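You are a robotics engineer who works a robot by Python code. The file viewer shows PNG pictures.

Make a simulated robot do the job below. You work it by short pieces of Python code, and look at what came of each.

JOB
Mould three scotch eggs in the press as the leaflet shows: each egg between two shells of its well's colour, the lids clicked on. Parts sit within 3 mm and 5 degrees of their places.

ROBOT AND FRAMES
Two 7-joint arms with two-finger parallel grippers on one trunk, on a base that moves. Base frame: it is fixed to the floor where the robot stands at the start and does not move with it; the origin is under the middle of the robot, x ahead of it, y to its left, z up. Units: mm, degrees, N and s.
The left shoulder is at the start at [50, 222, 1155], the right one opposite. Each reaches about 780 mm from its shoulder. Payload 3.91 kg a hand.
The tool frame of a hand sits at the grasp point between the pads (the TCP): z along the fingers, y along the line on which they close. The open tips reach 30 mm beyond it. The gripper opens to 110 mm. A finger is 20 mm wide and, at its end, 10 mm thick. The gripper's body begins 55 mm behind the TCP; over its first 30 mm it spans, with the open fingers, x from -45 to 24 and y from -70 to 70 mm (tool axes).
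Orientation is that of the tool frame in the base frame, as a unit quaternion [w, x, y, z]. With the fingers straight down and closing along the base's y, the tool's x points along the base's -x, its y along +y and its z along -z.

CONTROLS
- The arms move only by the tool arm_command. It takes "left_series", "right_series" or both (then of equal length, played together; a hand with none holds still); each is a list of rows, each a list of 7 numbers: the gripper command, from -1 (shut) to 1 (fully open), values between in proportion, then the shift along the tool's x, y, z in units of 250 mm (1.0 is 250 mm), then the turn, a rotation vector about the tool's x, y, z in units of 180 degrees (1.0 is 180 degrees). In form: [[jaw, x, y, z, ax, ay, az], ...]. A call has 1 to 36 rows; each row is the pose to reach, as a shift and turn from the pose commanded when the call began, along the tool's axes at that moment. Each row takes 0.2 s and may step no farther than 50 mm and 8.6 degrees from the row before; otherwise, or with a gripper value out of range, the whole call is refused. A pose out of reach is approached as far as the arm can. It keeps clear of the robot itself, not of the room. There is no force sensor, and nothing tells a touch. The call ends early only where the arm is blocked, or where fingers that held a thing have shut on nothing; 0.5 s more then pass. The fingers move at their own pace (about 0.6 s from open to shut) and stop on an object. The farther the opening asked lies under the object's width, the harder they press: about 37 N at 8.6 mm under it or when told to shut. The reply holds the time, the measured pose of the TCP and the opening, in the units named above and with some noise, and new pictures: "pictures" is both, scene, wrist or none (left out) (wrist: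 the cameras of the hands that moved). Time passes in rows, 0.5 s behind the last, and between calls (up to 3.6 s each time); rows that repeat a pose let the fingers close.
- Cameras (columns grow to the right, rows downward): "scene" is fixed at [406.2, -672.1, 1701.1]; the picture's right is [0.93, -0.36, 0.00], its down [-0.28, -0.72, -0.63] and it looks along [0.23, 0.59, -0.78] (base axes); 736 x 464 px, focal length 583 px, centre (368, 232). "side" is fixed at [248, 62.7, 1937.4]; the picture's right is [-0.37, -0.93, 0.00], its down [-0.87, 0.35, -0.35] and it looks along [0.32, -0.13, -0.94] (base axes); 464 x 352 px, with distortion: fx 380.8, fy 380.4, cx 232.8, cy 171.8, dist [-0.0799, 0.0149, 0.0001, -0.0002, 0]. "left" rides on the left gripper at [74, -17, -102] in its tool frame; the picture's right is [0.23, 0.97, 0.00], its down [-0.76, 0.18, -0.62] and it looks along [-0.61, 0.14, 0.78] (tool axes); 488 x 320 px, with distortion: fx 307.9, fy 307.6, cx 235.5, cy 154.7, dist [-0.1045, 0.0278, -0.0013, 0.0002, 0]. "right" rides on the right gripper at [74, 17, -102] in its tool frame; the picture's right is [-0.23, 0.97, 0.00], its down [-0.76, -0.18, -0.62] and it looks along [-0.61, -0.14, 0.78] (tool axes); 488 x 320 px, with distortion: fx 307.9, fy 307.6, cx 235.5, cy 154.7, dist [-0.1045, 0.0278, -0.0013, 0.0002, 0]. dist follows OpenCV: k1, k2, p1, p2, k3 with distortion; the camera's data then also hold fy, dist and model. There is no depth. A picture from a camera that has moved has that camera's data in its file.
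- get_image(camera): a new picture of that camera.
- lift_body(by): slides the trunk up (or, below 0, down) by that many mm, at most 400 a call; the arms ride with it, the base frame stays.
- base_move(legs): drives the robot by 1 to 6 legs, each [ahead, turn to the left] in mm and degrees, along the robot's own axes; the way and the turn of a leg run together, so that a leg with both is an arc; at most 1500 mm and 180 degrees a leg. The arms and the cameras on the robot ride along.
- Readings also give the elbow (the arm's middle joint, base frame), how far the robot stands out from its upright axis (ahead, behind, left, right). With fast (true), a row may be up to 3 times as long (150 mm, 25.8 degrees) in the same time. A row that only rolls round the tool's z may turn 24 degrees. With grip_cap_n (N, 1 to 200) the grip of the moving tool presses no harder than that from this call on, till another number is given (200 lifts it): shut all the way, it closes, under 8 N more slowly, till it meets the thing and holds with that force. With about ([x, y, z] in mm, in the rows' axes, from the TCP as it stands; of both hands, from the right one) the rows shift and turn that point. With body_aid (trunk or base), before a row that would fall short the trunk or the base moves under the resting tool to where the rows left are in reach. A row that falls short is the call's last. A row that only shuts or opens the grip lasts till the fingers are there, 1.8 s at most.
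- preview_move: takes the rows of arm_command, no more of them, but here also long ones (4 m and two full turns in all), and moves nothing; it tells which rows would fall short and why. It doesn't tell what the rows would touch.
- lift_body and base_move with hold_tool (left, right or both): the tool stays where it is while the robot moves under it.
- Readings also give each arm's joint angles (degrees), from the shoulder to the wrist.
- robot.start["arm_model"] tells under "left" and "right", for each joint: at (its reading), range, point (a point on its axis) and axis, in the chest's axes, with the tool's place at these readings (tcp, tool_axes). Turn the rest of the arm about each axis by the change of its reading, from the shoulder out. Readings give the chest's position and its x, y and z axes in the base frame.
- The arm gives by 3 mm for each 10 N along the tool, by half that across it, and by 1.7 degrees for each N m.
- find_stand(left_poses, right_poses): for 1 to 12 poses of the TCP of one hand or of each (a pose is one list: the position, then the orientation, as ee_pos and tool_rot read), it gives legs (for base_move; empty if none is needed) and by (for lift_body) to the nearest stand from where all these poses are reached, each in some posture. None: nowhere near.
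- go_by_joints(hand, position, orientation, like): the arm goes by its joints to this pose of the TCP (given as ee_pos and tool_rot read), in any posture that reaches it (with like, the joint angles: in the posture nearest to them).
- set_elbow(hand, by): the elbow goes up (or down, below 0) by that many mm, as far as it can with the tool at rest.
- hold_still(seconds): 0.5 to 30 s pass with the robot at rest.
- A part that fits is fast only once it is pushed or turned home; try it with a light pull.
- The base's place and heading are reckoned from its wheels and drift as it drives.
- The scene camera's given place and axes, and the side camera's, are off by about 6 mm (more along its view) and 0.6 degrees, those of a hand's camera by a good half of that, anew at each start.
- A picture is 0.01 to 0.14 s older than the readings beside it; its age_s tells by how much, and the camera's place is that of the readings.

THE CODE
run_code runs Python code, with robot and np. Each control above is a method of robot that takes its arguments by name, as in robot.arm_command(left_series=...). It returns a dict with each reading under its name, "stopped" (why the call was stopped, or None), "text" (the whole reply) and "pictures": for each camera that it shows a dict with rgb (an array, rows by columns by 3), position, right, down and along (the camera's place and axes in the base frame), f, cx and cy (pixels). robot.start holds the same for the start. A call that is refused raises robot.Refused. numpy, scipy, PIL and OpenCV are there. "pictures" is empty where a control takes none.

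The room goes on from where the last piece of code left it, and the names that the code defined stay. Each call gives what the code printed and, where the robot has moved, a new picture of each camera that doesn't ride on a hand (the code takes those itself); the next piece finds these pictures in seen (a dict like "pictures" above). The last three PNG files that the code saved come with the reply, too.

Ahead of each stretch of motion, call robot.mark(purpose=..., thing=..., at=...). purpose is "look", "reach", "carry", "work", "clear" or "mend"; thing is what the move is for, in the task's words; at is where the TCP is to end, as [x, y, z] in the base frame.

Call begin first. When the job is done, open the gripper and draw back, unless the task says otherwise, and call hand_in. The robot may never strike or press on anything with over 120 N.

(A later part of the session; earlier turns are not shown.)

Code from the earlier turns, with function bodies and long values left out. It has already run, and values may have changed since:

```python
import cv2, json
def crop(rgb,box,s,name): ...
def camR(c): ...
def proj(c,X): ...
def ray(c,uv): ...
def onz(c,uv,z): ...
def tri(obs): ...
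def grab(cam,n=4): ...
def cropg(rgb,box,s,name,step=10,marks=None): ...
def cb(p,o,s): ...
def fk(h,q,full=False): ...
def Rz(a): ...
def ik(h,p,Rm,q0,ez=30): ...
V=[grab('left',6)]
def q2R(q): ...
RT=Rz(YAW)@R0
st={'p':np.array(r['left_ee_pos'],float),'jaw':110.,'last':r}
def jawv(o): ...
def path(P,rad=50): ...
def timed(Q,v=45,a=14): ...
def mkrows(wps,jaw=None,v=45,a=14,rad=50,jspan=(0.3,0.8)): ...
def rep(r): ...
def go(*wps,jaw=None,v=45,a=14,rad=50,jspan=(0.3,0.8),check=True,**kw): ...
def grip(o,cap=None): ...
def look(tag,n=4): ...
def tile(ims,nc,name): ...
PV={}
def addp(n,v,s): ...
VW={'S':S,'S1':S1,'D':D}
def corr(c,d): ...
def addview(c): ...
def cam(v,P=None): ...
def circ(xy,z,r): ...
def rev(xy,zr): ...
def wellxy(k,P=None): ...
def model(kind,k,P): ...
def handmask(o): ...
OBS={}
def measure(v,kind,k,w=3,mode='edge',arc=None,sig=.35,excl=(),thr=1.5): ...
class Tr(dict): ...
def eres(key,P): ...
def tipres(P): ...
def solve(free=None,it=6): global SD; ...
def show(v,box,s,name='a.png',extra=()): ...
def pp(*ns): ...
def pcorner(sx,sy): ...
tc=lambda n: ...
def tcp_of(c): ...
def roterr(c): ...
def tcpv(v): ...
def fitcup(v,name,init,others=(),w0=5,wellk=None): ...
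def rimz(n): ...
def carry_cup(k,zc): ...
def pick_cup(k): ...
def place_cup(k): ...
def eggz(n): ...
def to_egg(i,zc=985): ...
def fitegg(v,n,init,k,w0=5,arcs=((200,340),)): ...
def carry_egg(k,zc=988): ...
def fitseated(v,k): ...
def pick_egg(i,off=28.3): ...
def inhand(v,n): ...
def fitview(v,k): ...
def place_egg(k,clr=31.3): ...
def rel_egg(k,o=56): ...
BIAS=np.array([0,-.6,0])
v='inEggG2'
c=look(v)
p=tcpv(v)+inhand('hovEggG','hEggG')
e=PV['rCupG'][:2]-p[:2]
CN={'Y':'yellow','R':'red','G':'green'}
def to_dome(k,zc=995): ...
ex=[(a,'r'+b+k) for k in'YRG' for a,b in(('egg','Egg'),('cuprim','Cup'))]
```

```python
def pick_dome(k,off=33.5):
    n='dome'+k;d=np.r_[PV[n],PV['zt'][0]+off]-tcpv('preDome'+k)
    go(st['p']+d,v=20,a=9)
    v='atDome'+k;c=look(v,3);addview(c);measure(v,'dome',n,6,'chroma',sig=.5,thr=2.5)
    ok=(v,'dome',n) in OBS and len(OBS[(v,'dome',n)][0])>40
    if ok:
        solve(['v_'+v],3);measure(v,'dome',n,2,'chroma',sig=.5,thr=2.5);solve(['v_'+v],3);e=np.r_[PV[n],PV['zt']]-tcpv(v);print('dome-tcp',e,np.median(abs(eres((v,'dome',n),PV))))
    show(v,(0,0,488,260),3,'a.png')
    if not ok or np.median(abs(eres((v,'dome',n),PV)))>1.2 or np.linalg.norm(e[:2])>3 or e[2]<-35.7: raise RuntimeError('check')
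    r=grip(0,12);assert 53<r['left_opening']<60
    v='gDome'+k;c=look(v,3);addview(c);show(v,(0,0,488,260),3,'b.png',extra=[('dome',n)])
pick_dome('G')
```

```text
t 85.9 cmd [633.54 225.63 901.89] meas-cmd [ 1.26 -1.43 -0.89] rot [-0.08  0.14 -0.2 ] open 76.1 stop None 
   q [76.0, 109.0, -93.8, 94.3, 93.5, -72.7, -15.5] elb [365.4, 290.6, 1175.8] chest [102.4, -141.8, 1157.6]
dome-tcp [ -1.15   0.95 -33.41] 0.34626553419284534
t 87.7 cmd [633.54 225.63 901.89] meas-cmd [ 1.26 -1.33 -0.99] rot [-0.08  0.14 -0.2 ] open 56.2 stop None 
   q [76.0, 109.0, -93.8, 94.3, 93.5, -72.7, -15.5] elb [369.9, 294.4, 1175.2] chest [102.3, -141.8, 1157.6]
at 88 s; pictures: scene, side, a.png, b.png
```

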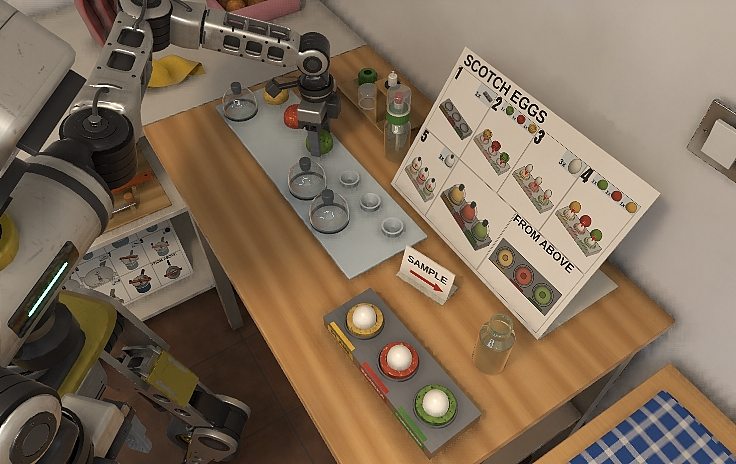

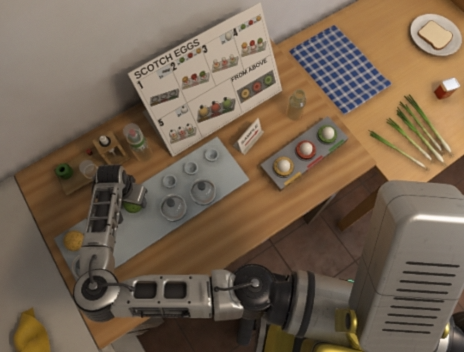

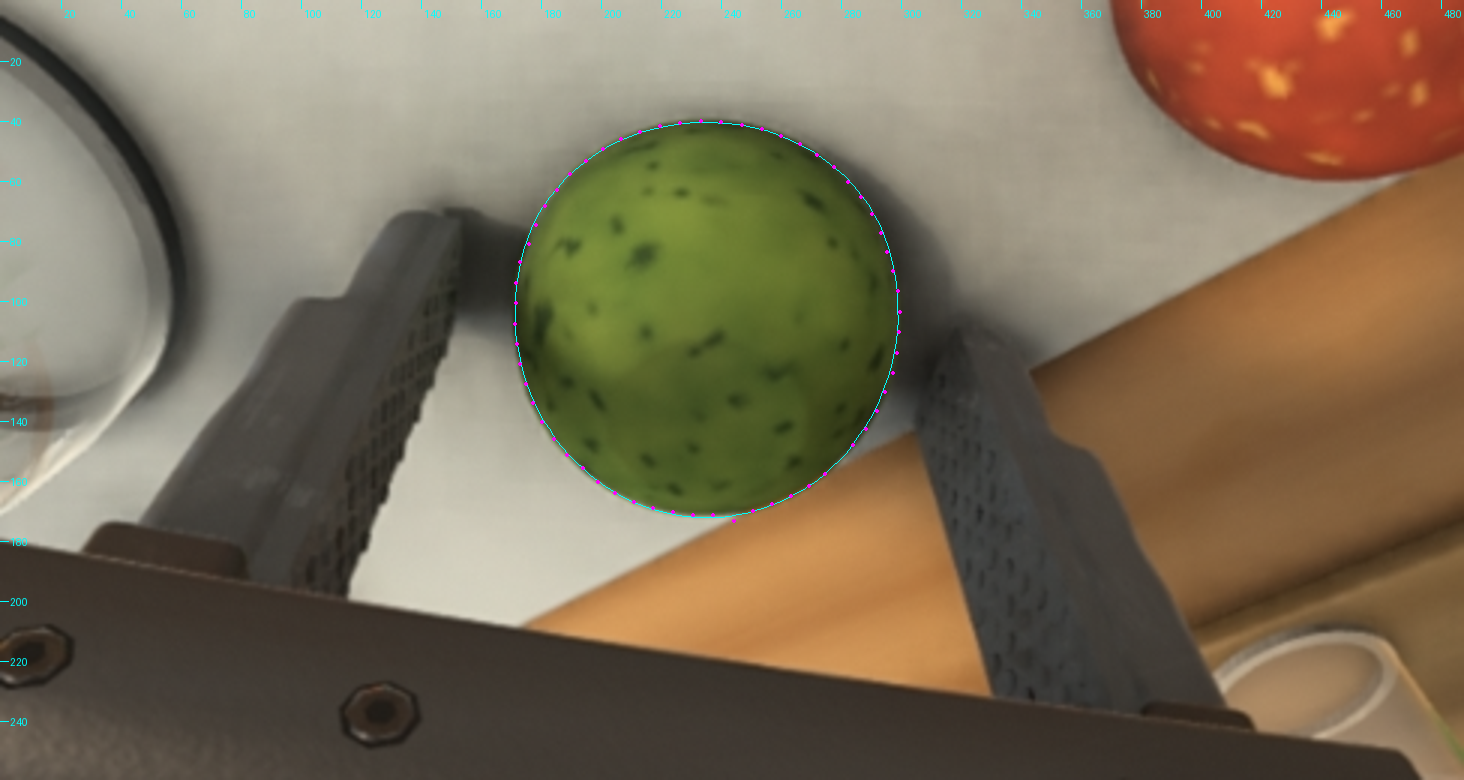

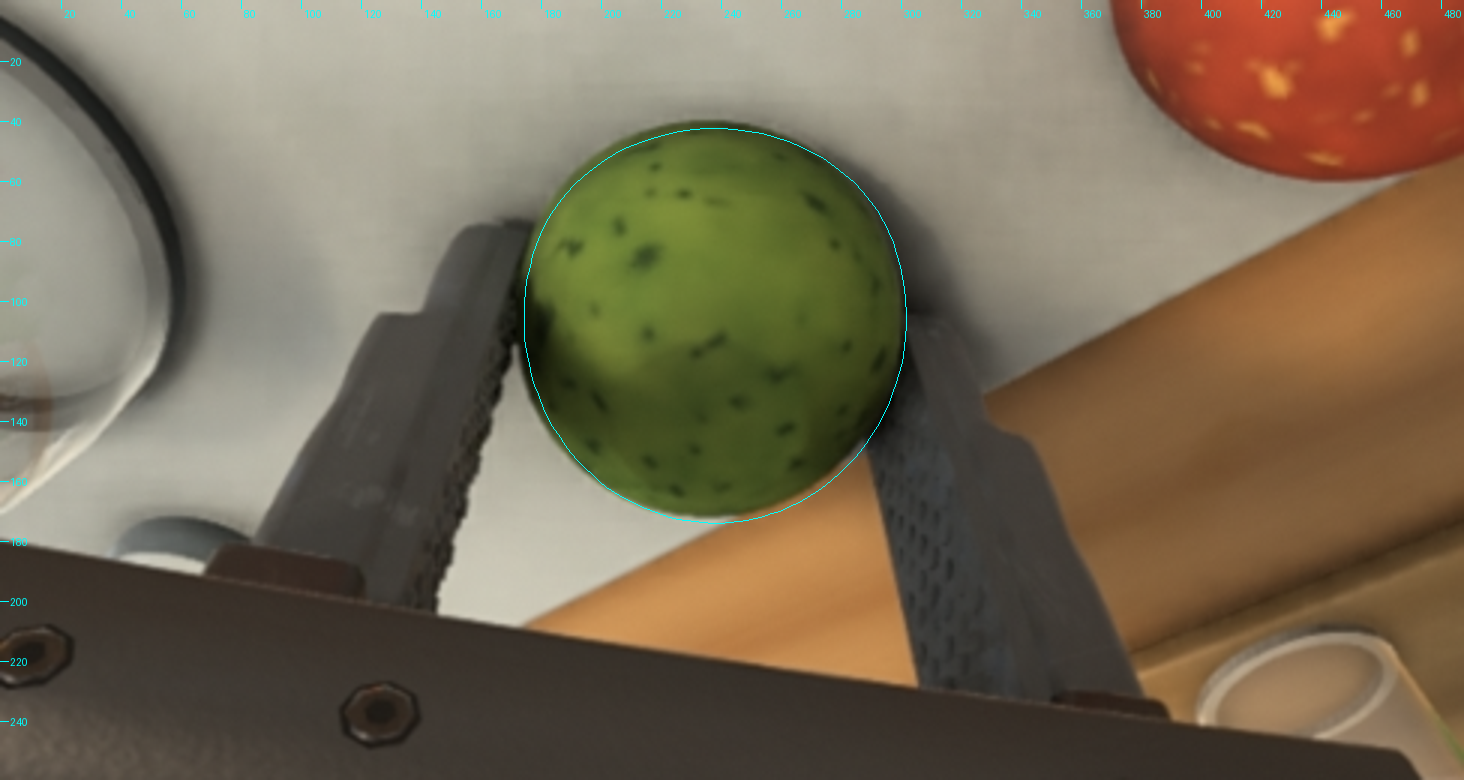

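```python
def slip(v1,v2,box=(200,70,270,150)):
    g=lambda v:cv2.GaussianBlur(cv2.cvtColor(VW[v]['rgb'],cv2.COLOR_RGB2GRAY).astype(np.float32),(0,0),.8)
    hp=lambda a:np.log(a+5)-np.log(cv2.GaussianBlur(a,(0,0),4)+5)
    a,b=hp(g(v1)),hp(g(v2));x0,y0,x1,y1=box;m=15
    R_=cv2.matchTemplate(b[y0-m:y1+m,x0-m:x1+m],a[y0:y1,x0:x1],cv2.TM_CCOEFF_NORMED);R2=cv2.resize(R_,None,fx=9,fy=9,interpolation=cv2.INTER_CUBIC)
    j,i=np.unravel_index(R2.argmax(),R2.shape);return np.array([(i-4)/9-m,(j-4)/9-m]),R2.max()
def fitview2(v,k,ex):
    for w_ in(5,2):
        measure(v,'well',k,min(w_,3.5),'ridge',excl=[('cuprim','rCup'+k)]+ex,arc=(195,345))
        measure(v,'cuprim','rCup'+k,min(w_,3),'down',arc=(235,305),sig=.6,excl=ex)
        for k2 in'YRG':
            if k2!=k:
                if 'rDome'+k2 in PV: measure(v,'dome','rDome'+k2,w_,'chroma',arc=(0,180),sig=.6,excl=ex)
                else: measure(v,'cuprim','rCup'+k2,w_,'chroma',arc=(0,180),sig=.6,excl=[('egg','rEgg'+k2)]+ex)
        solve(['v_'+v],it=3)
def carry_dome(k,zc=1008):
    w=PV['rCup'+k][:2];robot.mark(purpose='carry',thing=CN[k]+' upper shell',at=[float(w[0]),float(w[1]),933])
    ih=np.r_[PV['dome'+k],PV['zt']]-tcpv('atDome'+k);ih-=RT[:,1]*(ih@RT[:,1]-.2)
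    p0=st['p'].copy();w=w-ih[:2]
    go(np.r_[p0[:2],zc],np.r_[w,zc]-BIAS,np.r_[w,968]-BIAS,v=45,a=11,rad=[(55,45),(80,34)])
    v='hovDome'+k;c=look(v);addview(c);t=tcpv(v);n='hDome'+k
    print('slip',slip('gDome'+k,v))
    addp(n,np.r_[t+ih,0,0],np.array([3,3,3,.5,.5]));fitview2(v,k,[('dome',n)]);addp(n,np.r_[tcpv(v)+ih,0,0],np.array([3,3,.5,.5,.5]))
    for w_ in(3,2): measure(v,'dome',n,w_,'edge',sig=.5,thr=2.5);solve([n],3)
    print('ih0',ih,'ih',inhand(v,n),'tcp',tcpv(v),'dome',PV[n],'cup',PV['rCup'+k][:2],'egg',PV['rEgg'+k][:2],'well',wellxy(k));pp('he')
    show(v,(0,0,488,220),3,'a.png')
BIAS=np.array([-.6,-.8,0]);carry_dome('G')
```

```text
t 92.3 cmd [ 621.65 -392.55  968.  ] meas-cmd [-0.25 -1.15  0.5 ] rot [-0.08  0.14 -0.2 ] open 56.2 stop None 
   q [84.6, 11.1, -77.4, 54.2, 78.9, -96.1, 41.8] elb [536.5, -121.1, 1130.4] chest [102.4, -142.5, 1153.9]
slip (array([-0.22,  0.33]), np.float32(0.9657642))
ih0 [ -1.12   1.   -33.41] ih [ -1.19   0.98 -33.1 ] tcp [ 621.2  -394.21  968.01] dome [ 620.01 -393.23  934.91   -0.33   -0.45] cup [ 619.94 -392.36] egg [ 618.81 -392.  ] well [ 619.3  -392.33]
he [ 0.35 -2.36  7.48  0.38 -0.12 -0.01] +- None
at 92 s; pictures: scene, side, a.png
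```

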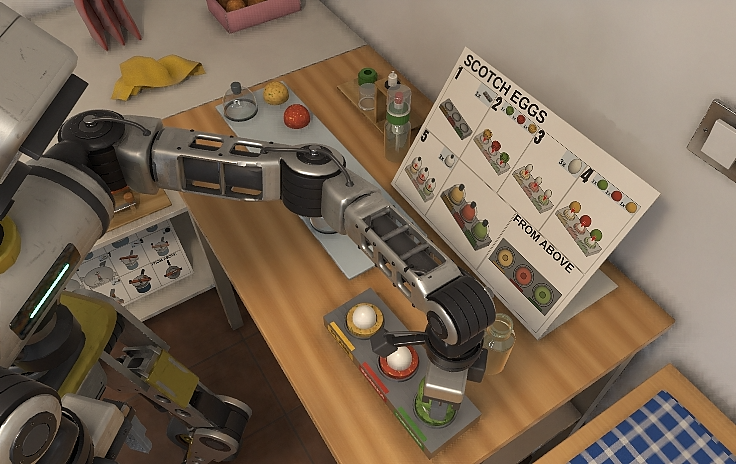

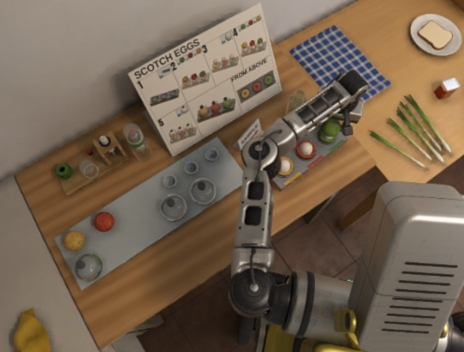

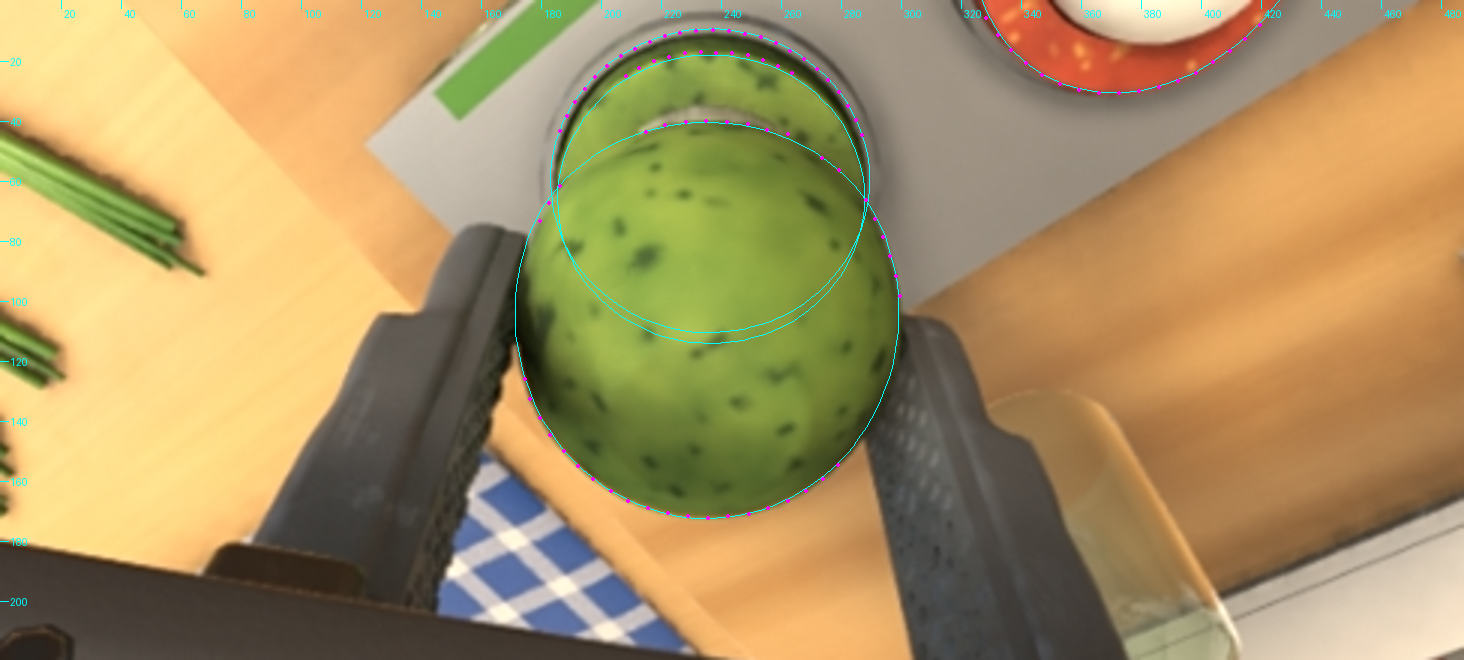

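```python
def dtarget(k): return (PV['rCup'+k][:2]+PV['rEgg'+k][:2]+wellxy(k))/3
def chk_dome(k,v):
    c=look(v);addview(c);n='iDome'+k;ih=inhand('hovDome'+k,'hDome'+k)
    addp(n,np.r_[tcpv(v)+ih,0,0],np.array([3,3,3,.5,.5]));fitview2(v,k,[('dome',n)]);addp(n,np.r_[tcpv(v)+ih,0,0],np.array([3,3,3,.5,.5]))
    e=np.r_[dtarget(k),rimz('rCup'+k)]-PV[n][:3];s=slip('hovDome'+k,v);print('tcp',tcpv(v),'err',e,'slip',s)
    show(v,(0,0,488,220),3,'a.png',extra=[('dome',n)]);return e,s[0]
def place_dome(k):
    d=np.r_[dtarget(k),rimz('rCup'+k)+.5]-PV['hDome'+k][:3]
    go(st['p']+d,v=13,a=6)
    return chk_dome(k,'inDome'+k)
def rel_dome(k,o=76):
    robot.mark(purpose='clear',thing=CN[k]+' upper shell',at=[float(x) for x in st['p']])
    grip(o)
    v='relDome'+k;c=look(v);addview(c);n='rDome'+k
    addp(n,PV['iDome'+k],np.array([3,3,3,1,1]));fitview2(v,k,[('dome',n)])
    for w_ in(4,2): measure(v,'dome',n,w_,'chroma',sig=.5,thr=2.5,arc=(345,195));solve([n],3)
    print('slip',slip('hovDome'+k,v),'tcp',tcpv(v),'dome',PV[n],'rim',rimz('rCup'+k),'well',wellxy(k))
    tile([show(v,(140,10,330,190),4,'b.png'),cropg(c['rgb'],(140,10,330,190),4,'b.png')],2,'b.png')
e,s=place_dome('G')
if np.linalg.norm(e[:2])<1.2 and e[2]>-3 and np.linalg.norm(s)<2: rel_dome('G')
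```

```text
t 93.5 cmd [ 620.99 -391.56  932.14] meas-cmd [-0.19 -2.24  3.96] rot [-0.11  0.03 -0.09] open 56.2 stop None 
   q [81.2, 11.4, -78.1, 54.6, 77.1, -93.0, 41.8] elb [532.7, -117.1, 1114.2] chest [101.9, -142.2, 1154.1]
tcp [ 620.42 -392.35  935.21] err [ 0.12 -0.86 -3.56] slip (array([-0.11,  0.33]), np.float32(0.9996505))
at 94 s; pictures: scene, side, a.png
```

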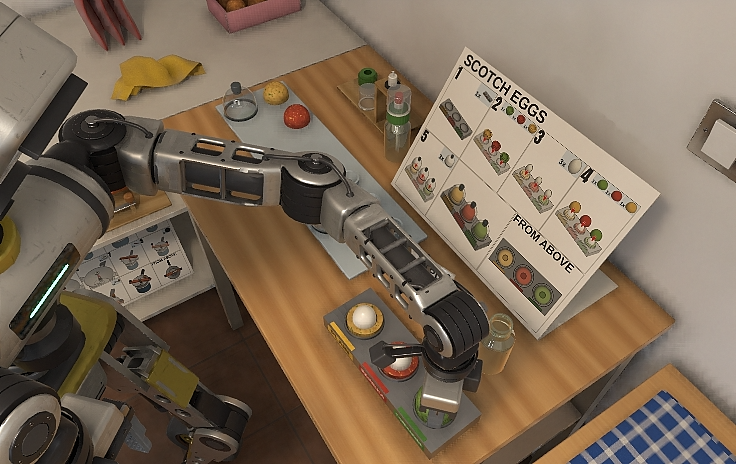

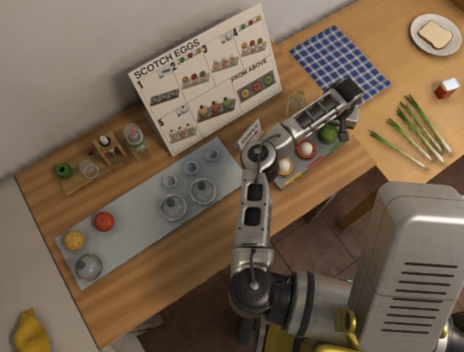

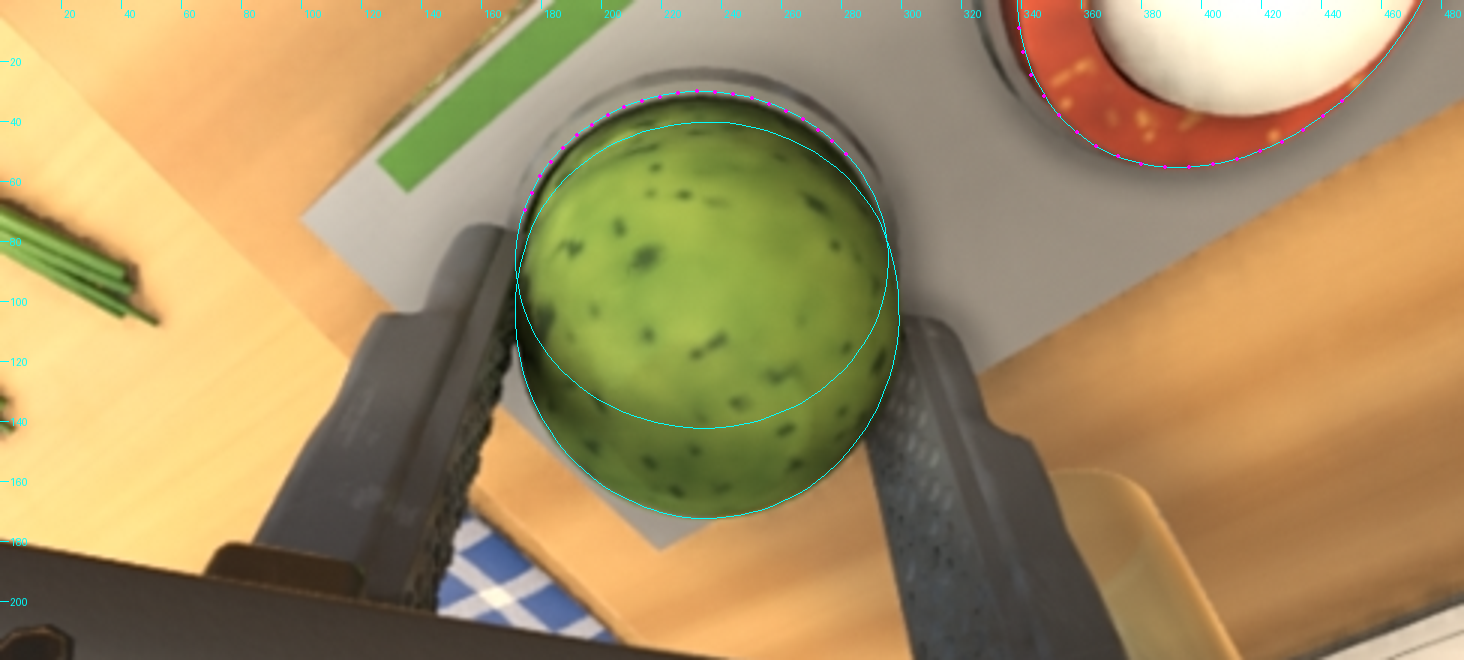

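```python
go(st['p']+[.1,-.7,2.0])
e,s=chk_dome('G','inDomeG2')
rel_dome('G')
VW['S6']=grab('scene',4);cropg(VW['S6']['rgb'],(390,360,480,450),9,'c.png')
```

```text
t 94.0 cmd [ 621.09 -392.26  934.14] meas-cmd [ 0.61 -1.34  1.26] rot [ 0.03  0.11 -0.09] open 56.2 stop None 
   q [81.3, 11.2, -78.0, 54.3, 77.1, -93.2, 41.7] elb [533.5, -119.6, 1115.1] chest [102.2, -142.4, 1153.9]
tcp [ 620.45 -393.17  935.25] err [ 0.09 -0.04 -3.6 ] slip (array([-0.11,  0.33]), np.float32(0.9991703))
t 94.6 cmd [ 621.09 -392.26  934.14] meas-cmd [-0.69 -1.04 -0.24] rot [ 0.03  0.11 -0.09] open 76.1 stop None 
   q [81.1, 11.2, -78.1, 54.4, 77.0, -93.1, 41.8] elb [533.5, -118.2, 1112.8] chest [102.3, -142.5, 1153.9]
slip (array([0.44, 2.22]), np.float32(0.98548806)) tcp [ 620.2  -393.19  934.17] dome [ 619.32 -391.99  902.53   -0.64   -1.04] rim 898.550829772002 well [ 619.3  -392.33]
at 95 s; pictures: scene, side, a.png, b.png, c.png
```

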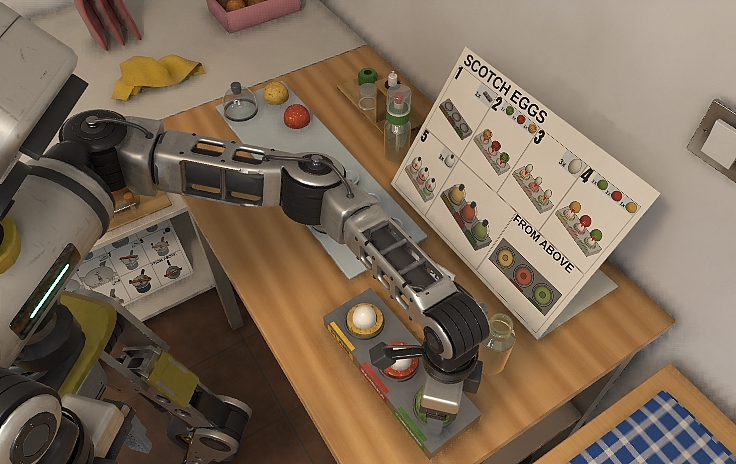

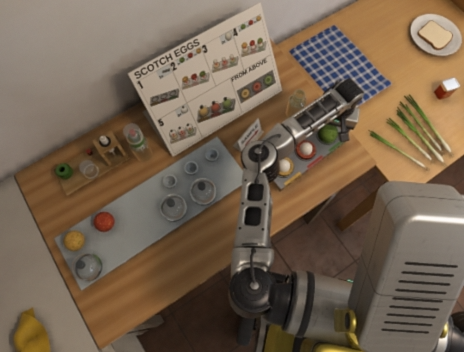

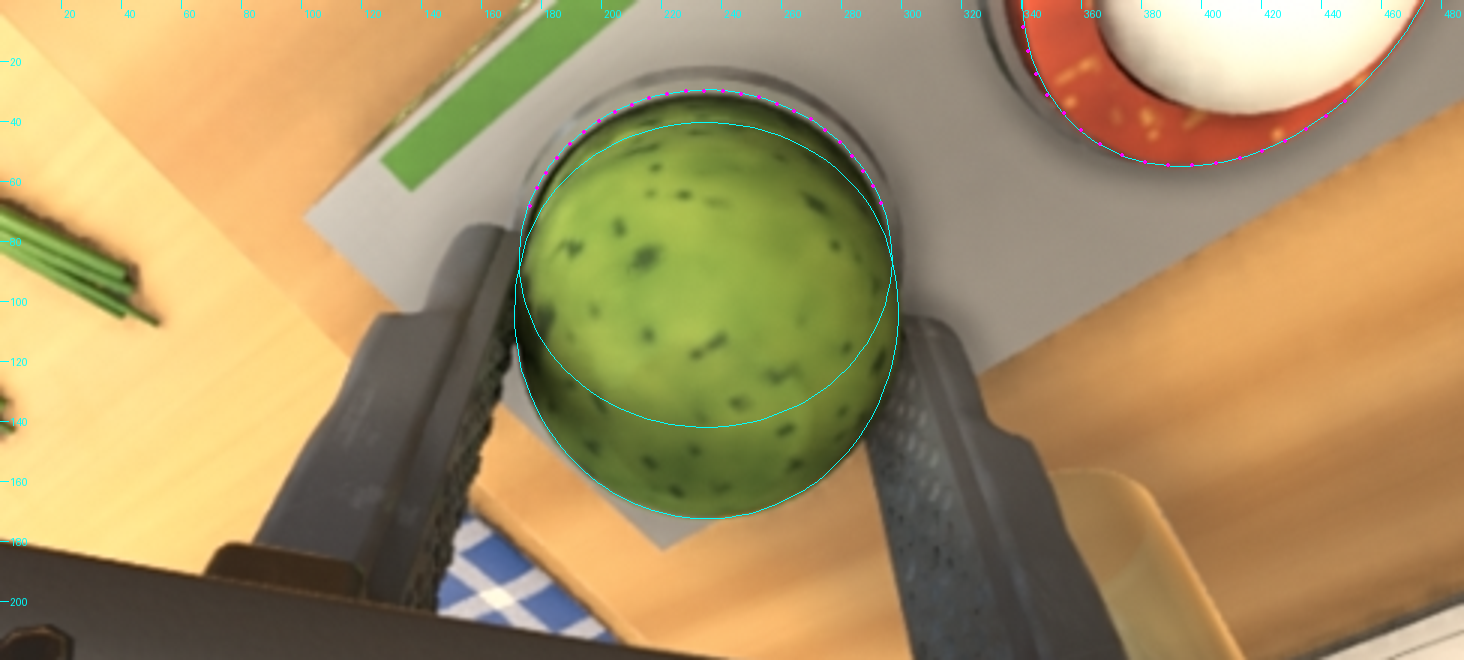

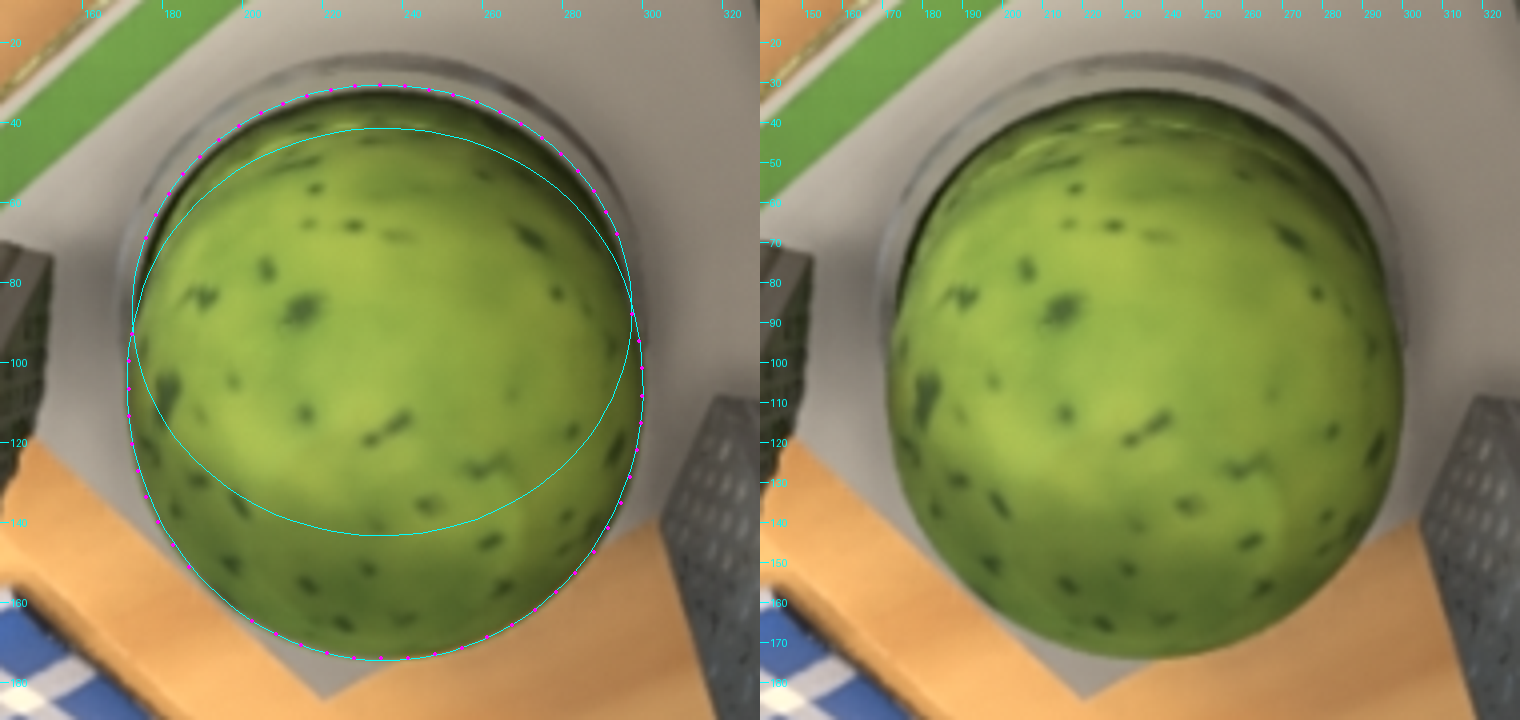

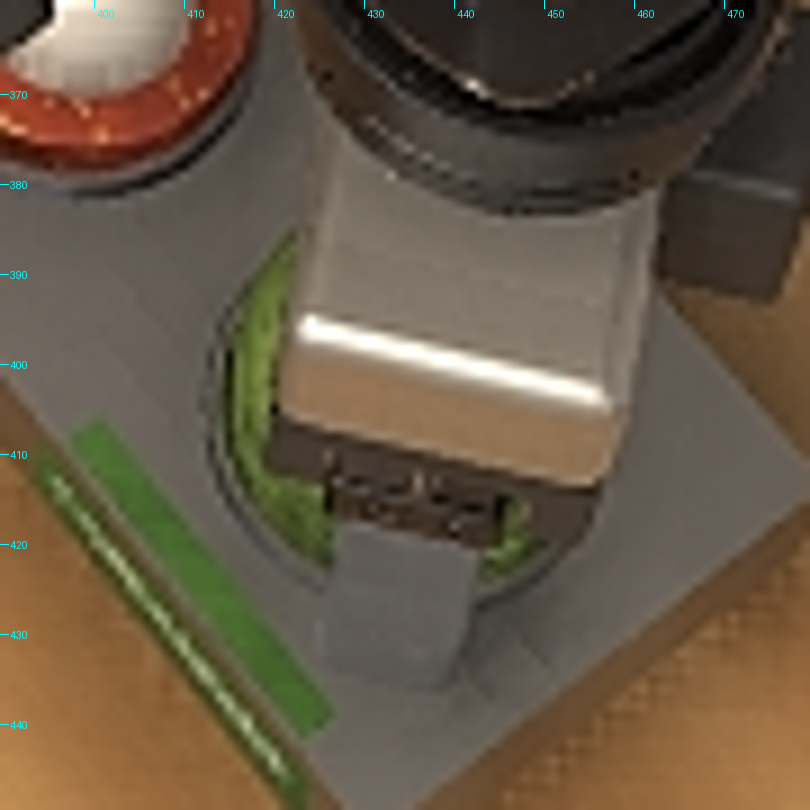

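```python
SEAT=PV['iDomeG'][2]-PV['well'][0];print(SEAT)
to_dome('R',1000)
assert len(OBS[('preDomeR','dome','domeR')][0])>45 and np.linalg.norm(PV['domeR']-tcpv('preDomeR')[:2])<4
pick_dome('R');carry_dome('R')
```

```text
10.543318137375536
t 99.2 cmd [610.12 321.26 942.7 ] meas-cmd [ 0.38 -0.86 -1.1 ] rot [ 0.    0.   -0.09] open 76.1 stop None 
   q [77.9, 117.3, -89.7, 84.6, 96.6, -80.1, -33.2] elb [326.6, 305.7, 1180.8] chest [102.3, -142.5, 1154.0]
domeR [609.88 320.51] +- [0.36 0.32]
v_preDomeR [ 0.54 -0.51 -0.35 -0.04 -0.03 -0.01] +- [0.34 0.33 0.51 0.07 0.08 0.08]
dome [29.49 36.37] +- [0.08 0.18]
zt [867.07] +- [0.49]
[609.69 320.06 941.74] 60
t 100.5 cmd [610.31 321.71 901.53] meas-cmd [ 0.19 -0.51 -0.63] rot [ 0.03  0.11 -0.09] open 76.1 stop None 
   q [78.0, 115.4, -97.5, 83.1, 97.6, -72.5, -33.9] elb [334.0, 301.4, 1177.5] chest [102.3, -142.5, 1154.0]
dome-tcp [ -0.1   -1.23 -32.43] 0.32207142993906857
t 102.4 cmd [610.31 321.71 901.53] meas-cmd [ 0.39 -0.51 -0.53] rot [ 0.    0.   -0.09] open 56.0 stop None 
   q [78.0, 115.4, -97.4, 83.1, 97.6, -72.5, -33.9] elb [334.0, 301.4, 1177.5] chest [102.3, -142.5, 1154.0]
t 107.0 cmd [ 596.2  -307.16  968.  ] meas-cmd [ 0.4  -1.64 -1.7 ] rot [ 0.03  0.11 -0.09] open 56.0 stop None 
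   q [80.2, 29.9, -74.6, 84.5, 80.4, -99.5, 52.6] elb [561.6, -27.9, 1113.9] chest [103.0, -142.7, 1154.3]
slip (array([-0.11,  0.22]), np.float32(0.9620402))
ih0 [  0.62  -0.18 -32.43] ih [  0.54  -0.31 -32.45] tcp [ 596.1  -308.83  967.11] dome [ 596.64 -309.15  934.66   -0.53   -0.19] cup [ 596.22 -308.13] egg [ 595.56 -307.68] well [ 594.97 -307.8 ]
he [ 0.41 -2.16  7.64  0.29 -0.1  -0.02] +- None
at 107 s; pictures: scene, side, b.png, a.png
```

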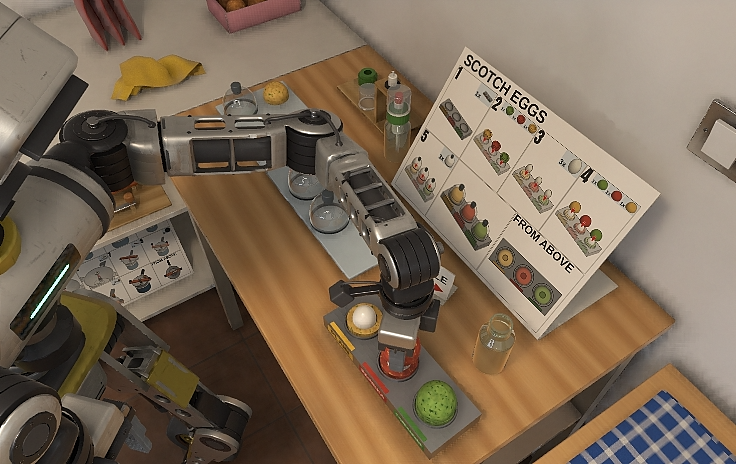

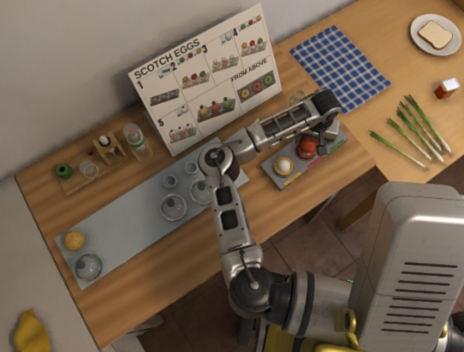

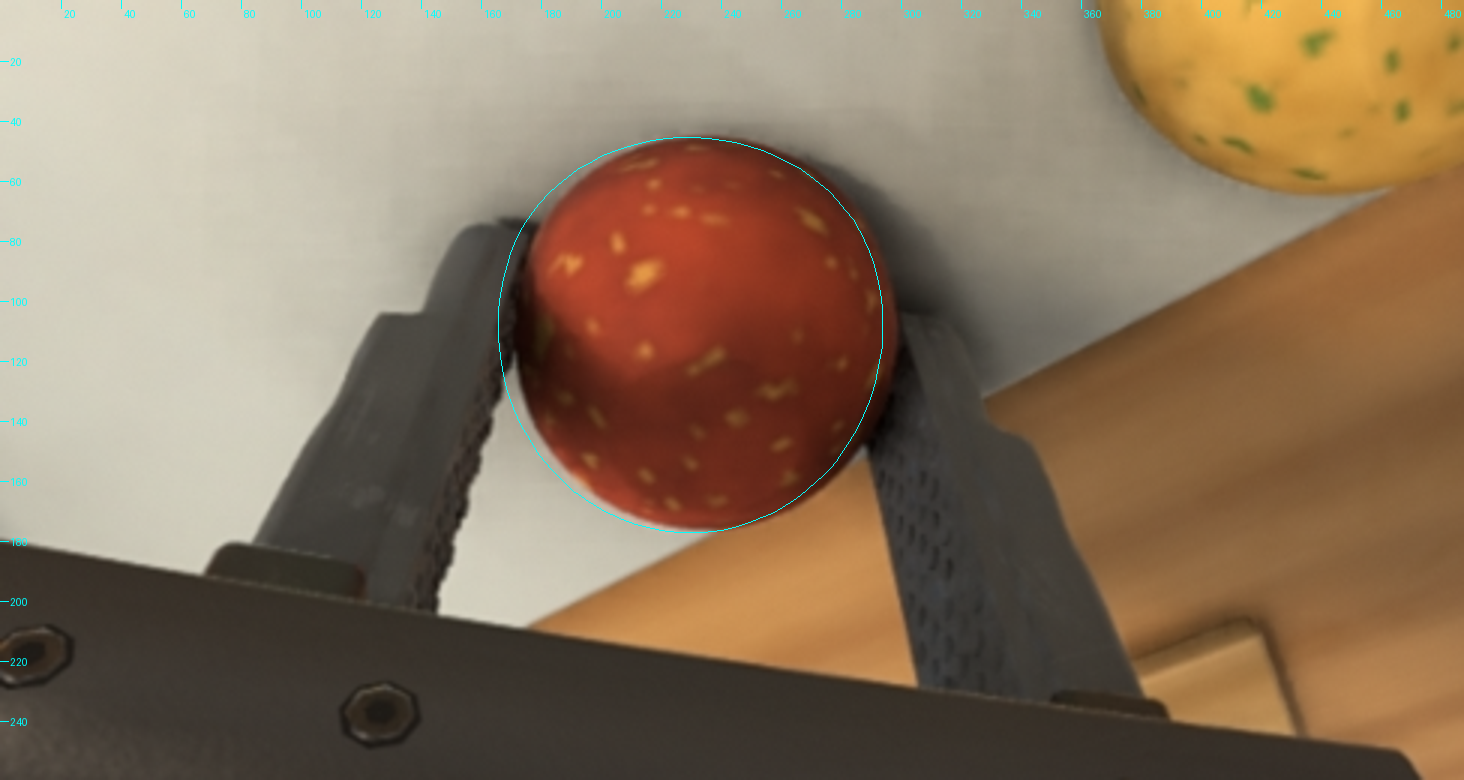

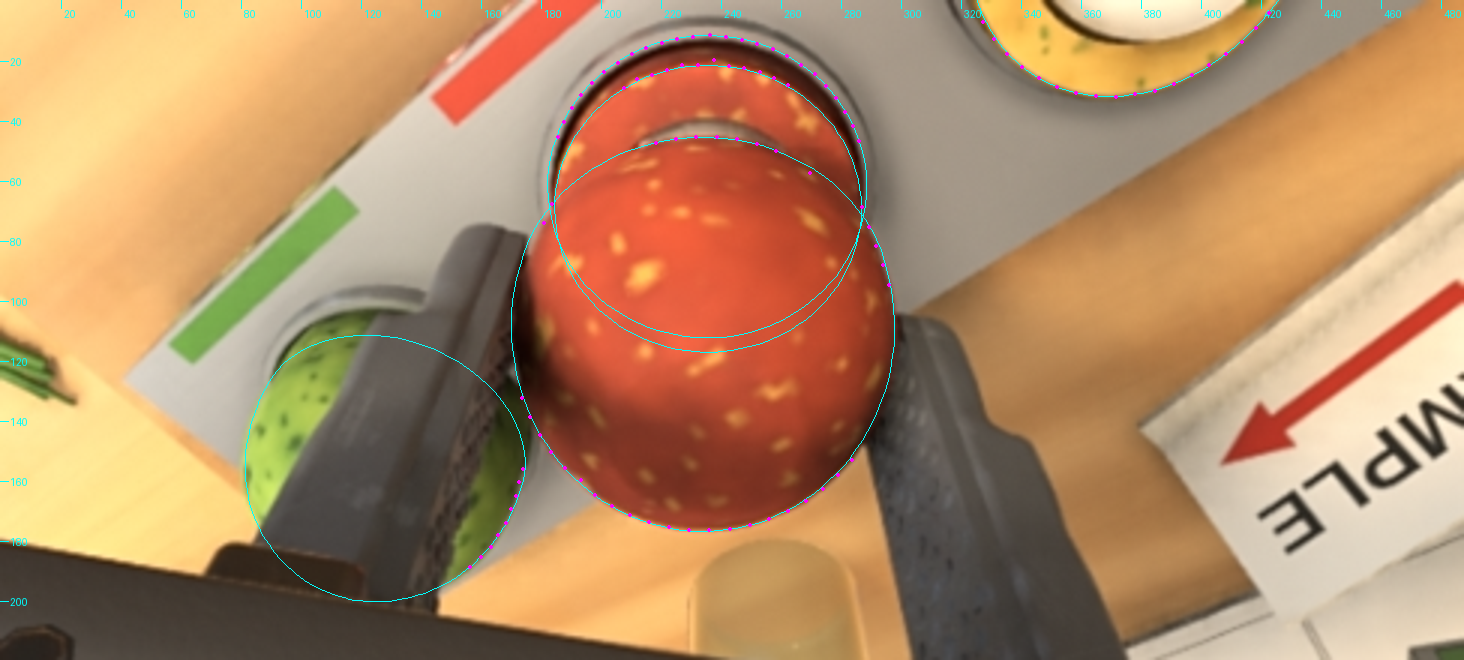

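```python
def place_dome(k):
    d=np.r_[dtarget(k),PV['well'][0]+SEAT-.5]-PV['hDome'+k][:3]
    go(st['p']+d,v=13,a=6)
    return chk_dome(k,'inDome'+k)
e,s=place_dome('R');print(PV['iDomeR'][2]-PV['well'][0])
if np.linalg.norm(e[:2])<1.2 and PV['iDomeR'][2]-PV['well'][0]<SEAT+2 and np.linalg.norm(s)<2: rel_dome('R')
tile([cropg(VW[v]['rgb'],(40,90,200,210),5,'c.png') for v in('inDomeR',V[-1]['tag'])],2,'c.png')
```

```text
t 108.4 cmd [ 595.14 -305.88  934.84] meas-cmd [-0.44 -0.12  1.16] rot [ 0.03  0.11 -0.09] open 56.0 stop None 
   q [77.5, 30.7, -77.0, 85.2, 78.6, -95.4, 52.7] elb [561.4, -19.7, 1100.4] chest [101.7, -141.9, 1153.8]
tcp [ 594.59 -306.47  934.68] err [ 0.45 -1.09 -3.85] slip (array([0., 0.]), np.float32(0.99466693))
10.774187837259547
t 109.0 cmd [ 595.14 -305.88  934.84] meas-cmd [-0.44 -0.02  1.16] rot [ 0.    0.   -0.09] open 76.1 stop None 
   q [77.4, 30.7, -77.0, 85.2, 78.6, -95.4, 52.7] elb [561.4, -19.7, 1100.4] chest [101.6, -141.9, 1153.8]
slip (array([-0.22, -0.33]), np.float32(0.9964944)) tcp [ 594.62 -306.44  934.65] dome [ 595.81 -306.89  901.41   -1.26   -0.6 ] rim 898.386380570968 well [ 594.97 -307.8 ]
at 109 s; pictures: scene, side, a.png, b.png, c.png
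```

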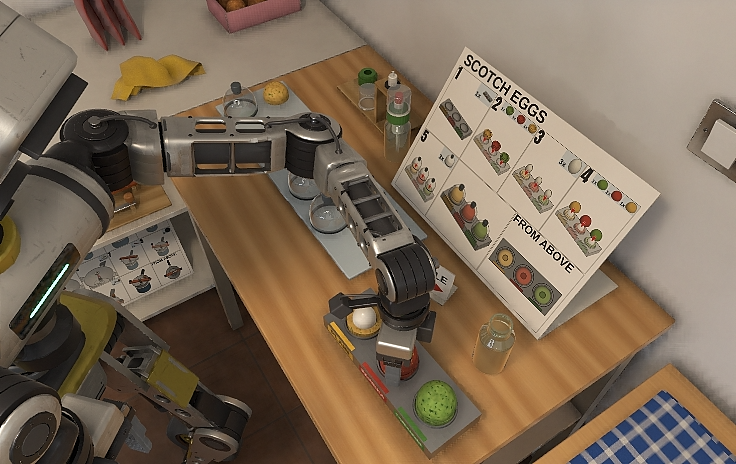

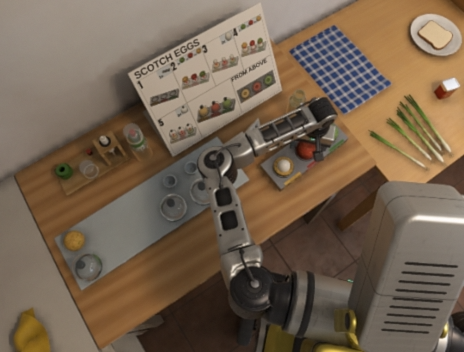

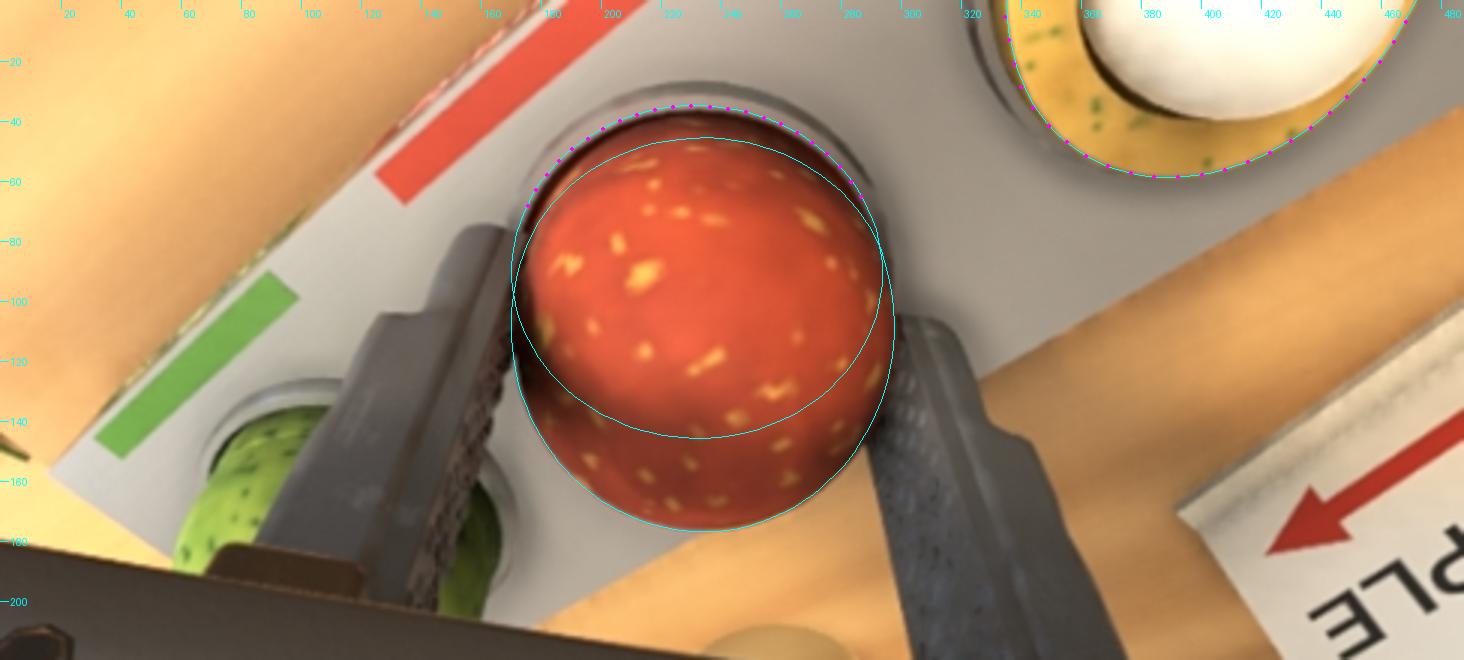

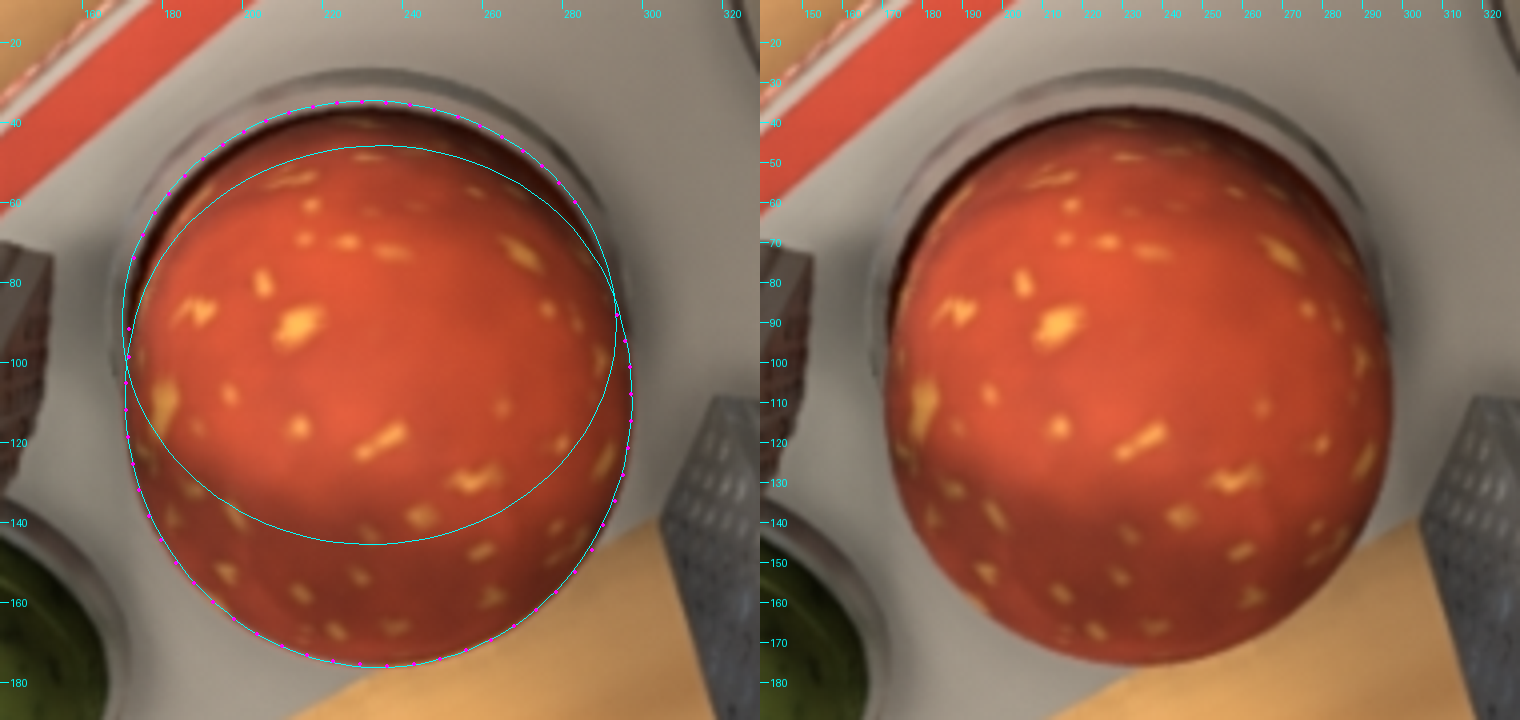

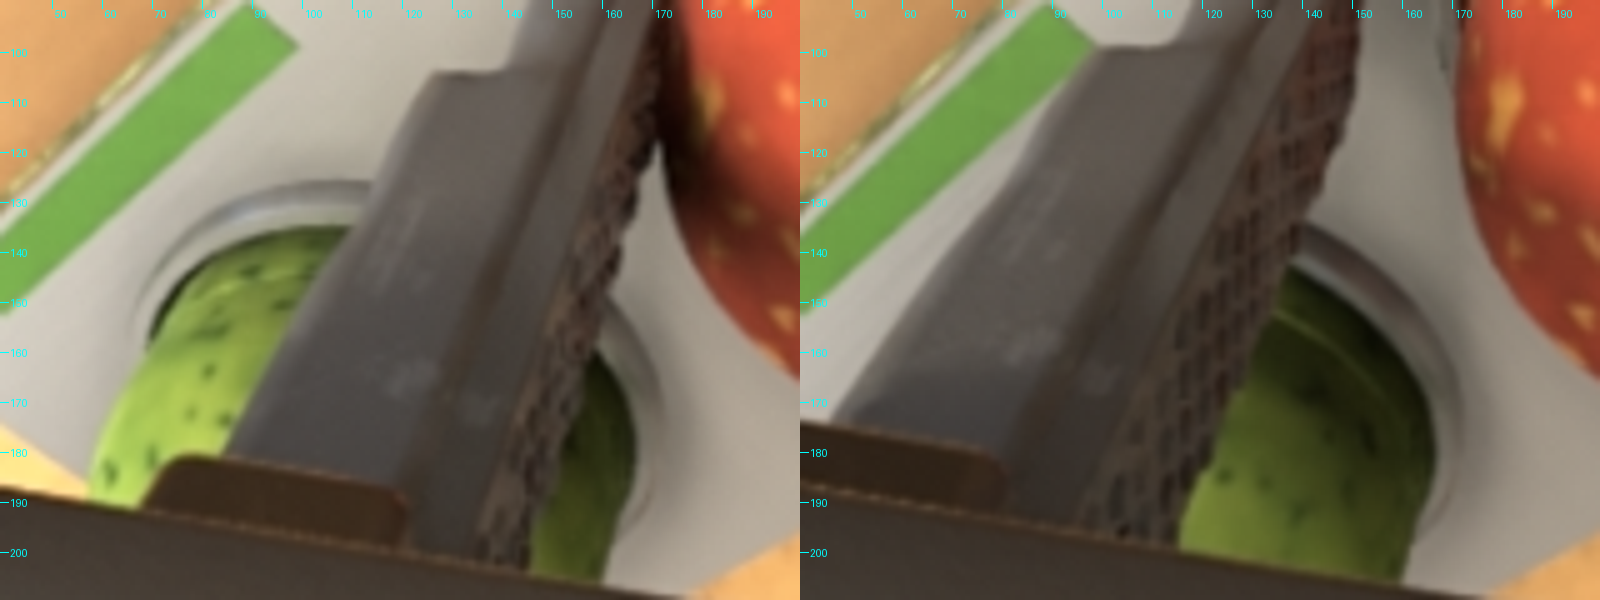

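```python
to_dome('Y',1000)
assert len(OBS[('preDomeY','dome','domeY')][0])>45 and np.linalg.norm(PV['domeY']-tcpv('preDomeY')[:2])<4
pick_dome('Y');BIAS=np.array([-.5,-1.1,0]);carry_dome('Y')
```

```text
t 113.7 cmd [587.69 416.33 942.7 ] meas-cmd [ 0.11  0.27 -0.1 ] rot [ 0.    0.   -0.09] open 76.1 stop None 
   q [80.7, 117.6, -93.2, 65.6, 98.8, -81.3, -52.8] elb [323.5, 306.9, 1173.5] chest [101.6, -141.9, 1153.3]
domeY [587.45 416.07] +- [0.34 0.33]
v_preDomeY [-0.46 -0.43 -0.16 -0.04  0.03  0.01] +- [0.35 0.33 0.5  0.07 0.08 0.08]
dome [29.47 36.16] +- [0.07 0.16]
zt [867.04] +- [0.43]
[586.83 415.94 941.01] 60
t 115.0 cmd [588.32 416.46 902.23] meas-cmd [ 0.28 -0.16 -0.93] rot [ 0.    0.   -0.09] open 76.1 stop None 
   q [83.5, 115.6, -102.4, 63.7, 101.0, -74.9, -53.7] elb [332.4, 307.1, 1163.5] chest [101.6, -141.9, 1153.4]
dome-tcp [ -0.63  -0.56 -33.82] 0.5041330229128675
t 116.8 cmd [588.32 416.46 902.23] meas-cmd [ 0.48 -0.06 -1.03] rot [ 0.    0.   -0.09] open 56.0 stop None 
   q [83.5, 115.6, -102.4, 63.7, 101.0, -74.9, -53.7] elb [332.4, 307.1, 1163.5] chest [101.6, -141.9, 1153.4]
t 121.4 cmd [ 572.04 -222.9   968.  ] meas-cmd [ 0.36 -0.   -1.  ] rot [ 0.    0.   -0.09] open 56.0 stop None 
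   q [76.2, 46.5, -71.8, 106.0, 82.9, -100.2, 57.3] elb [558.1, 61.0, 1106.3] chest [102.5, -142.0, 1154.1]
slip (array([0.  , 0.22]), np.float32(0.9323009))
ih0 [ -0.06   0.28 -33.82] ih [  0.06   0.36 -33.5 ] tcp [ 571.38 -223.    966.24] dome [ 571.44 -222.63  932.74   -0.52   -0.25] cup [ 571.48 -223.72] egg [ 570.74 -223.16] well [ 570.77 -223.24]
he [ 0.42 -2.    7.68  0.23 -0.1  -0.02] +- None
at 121 s; pictures: scene, side, b.png, a.png
```

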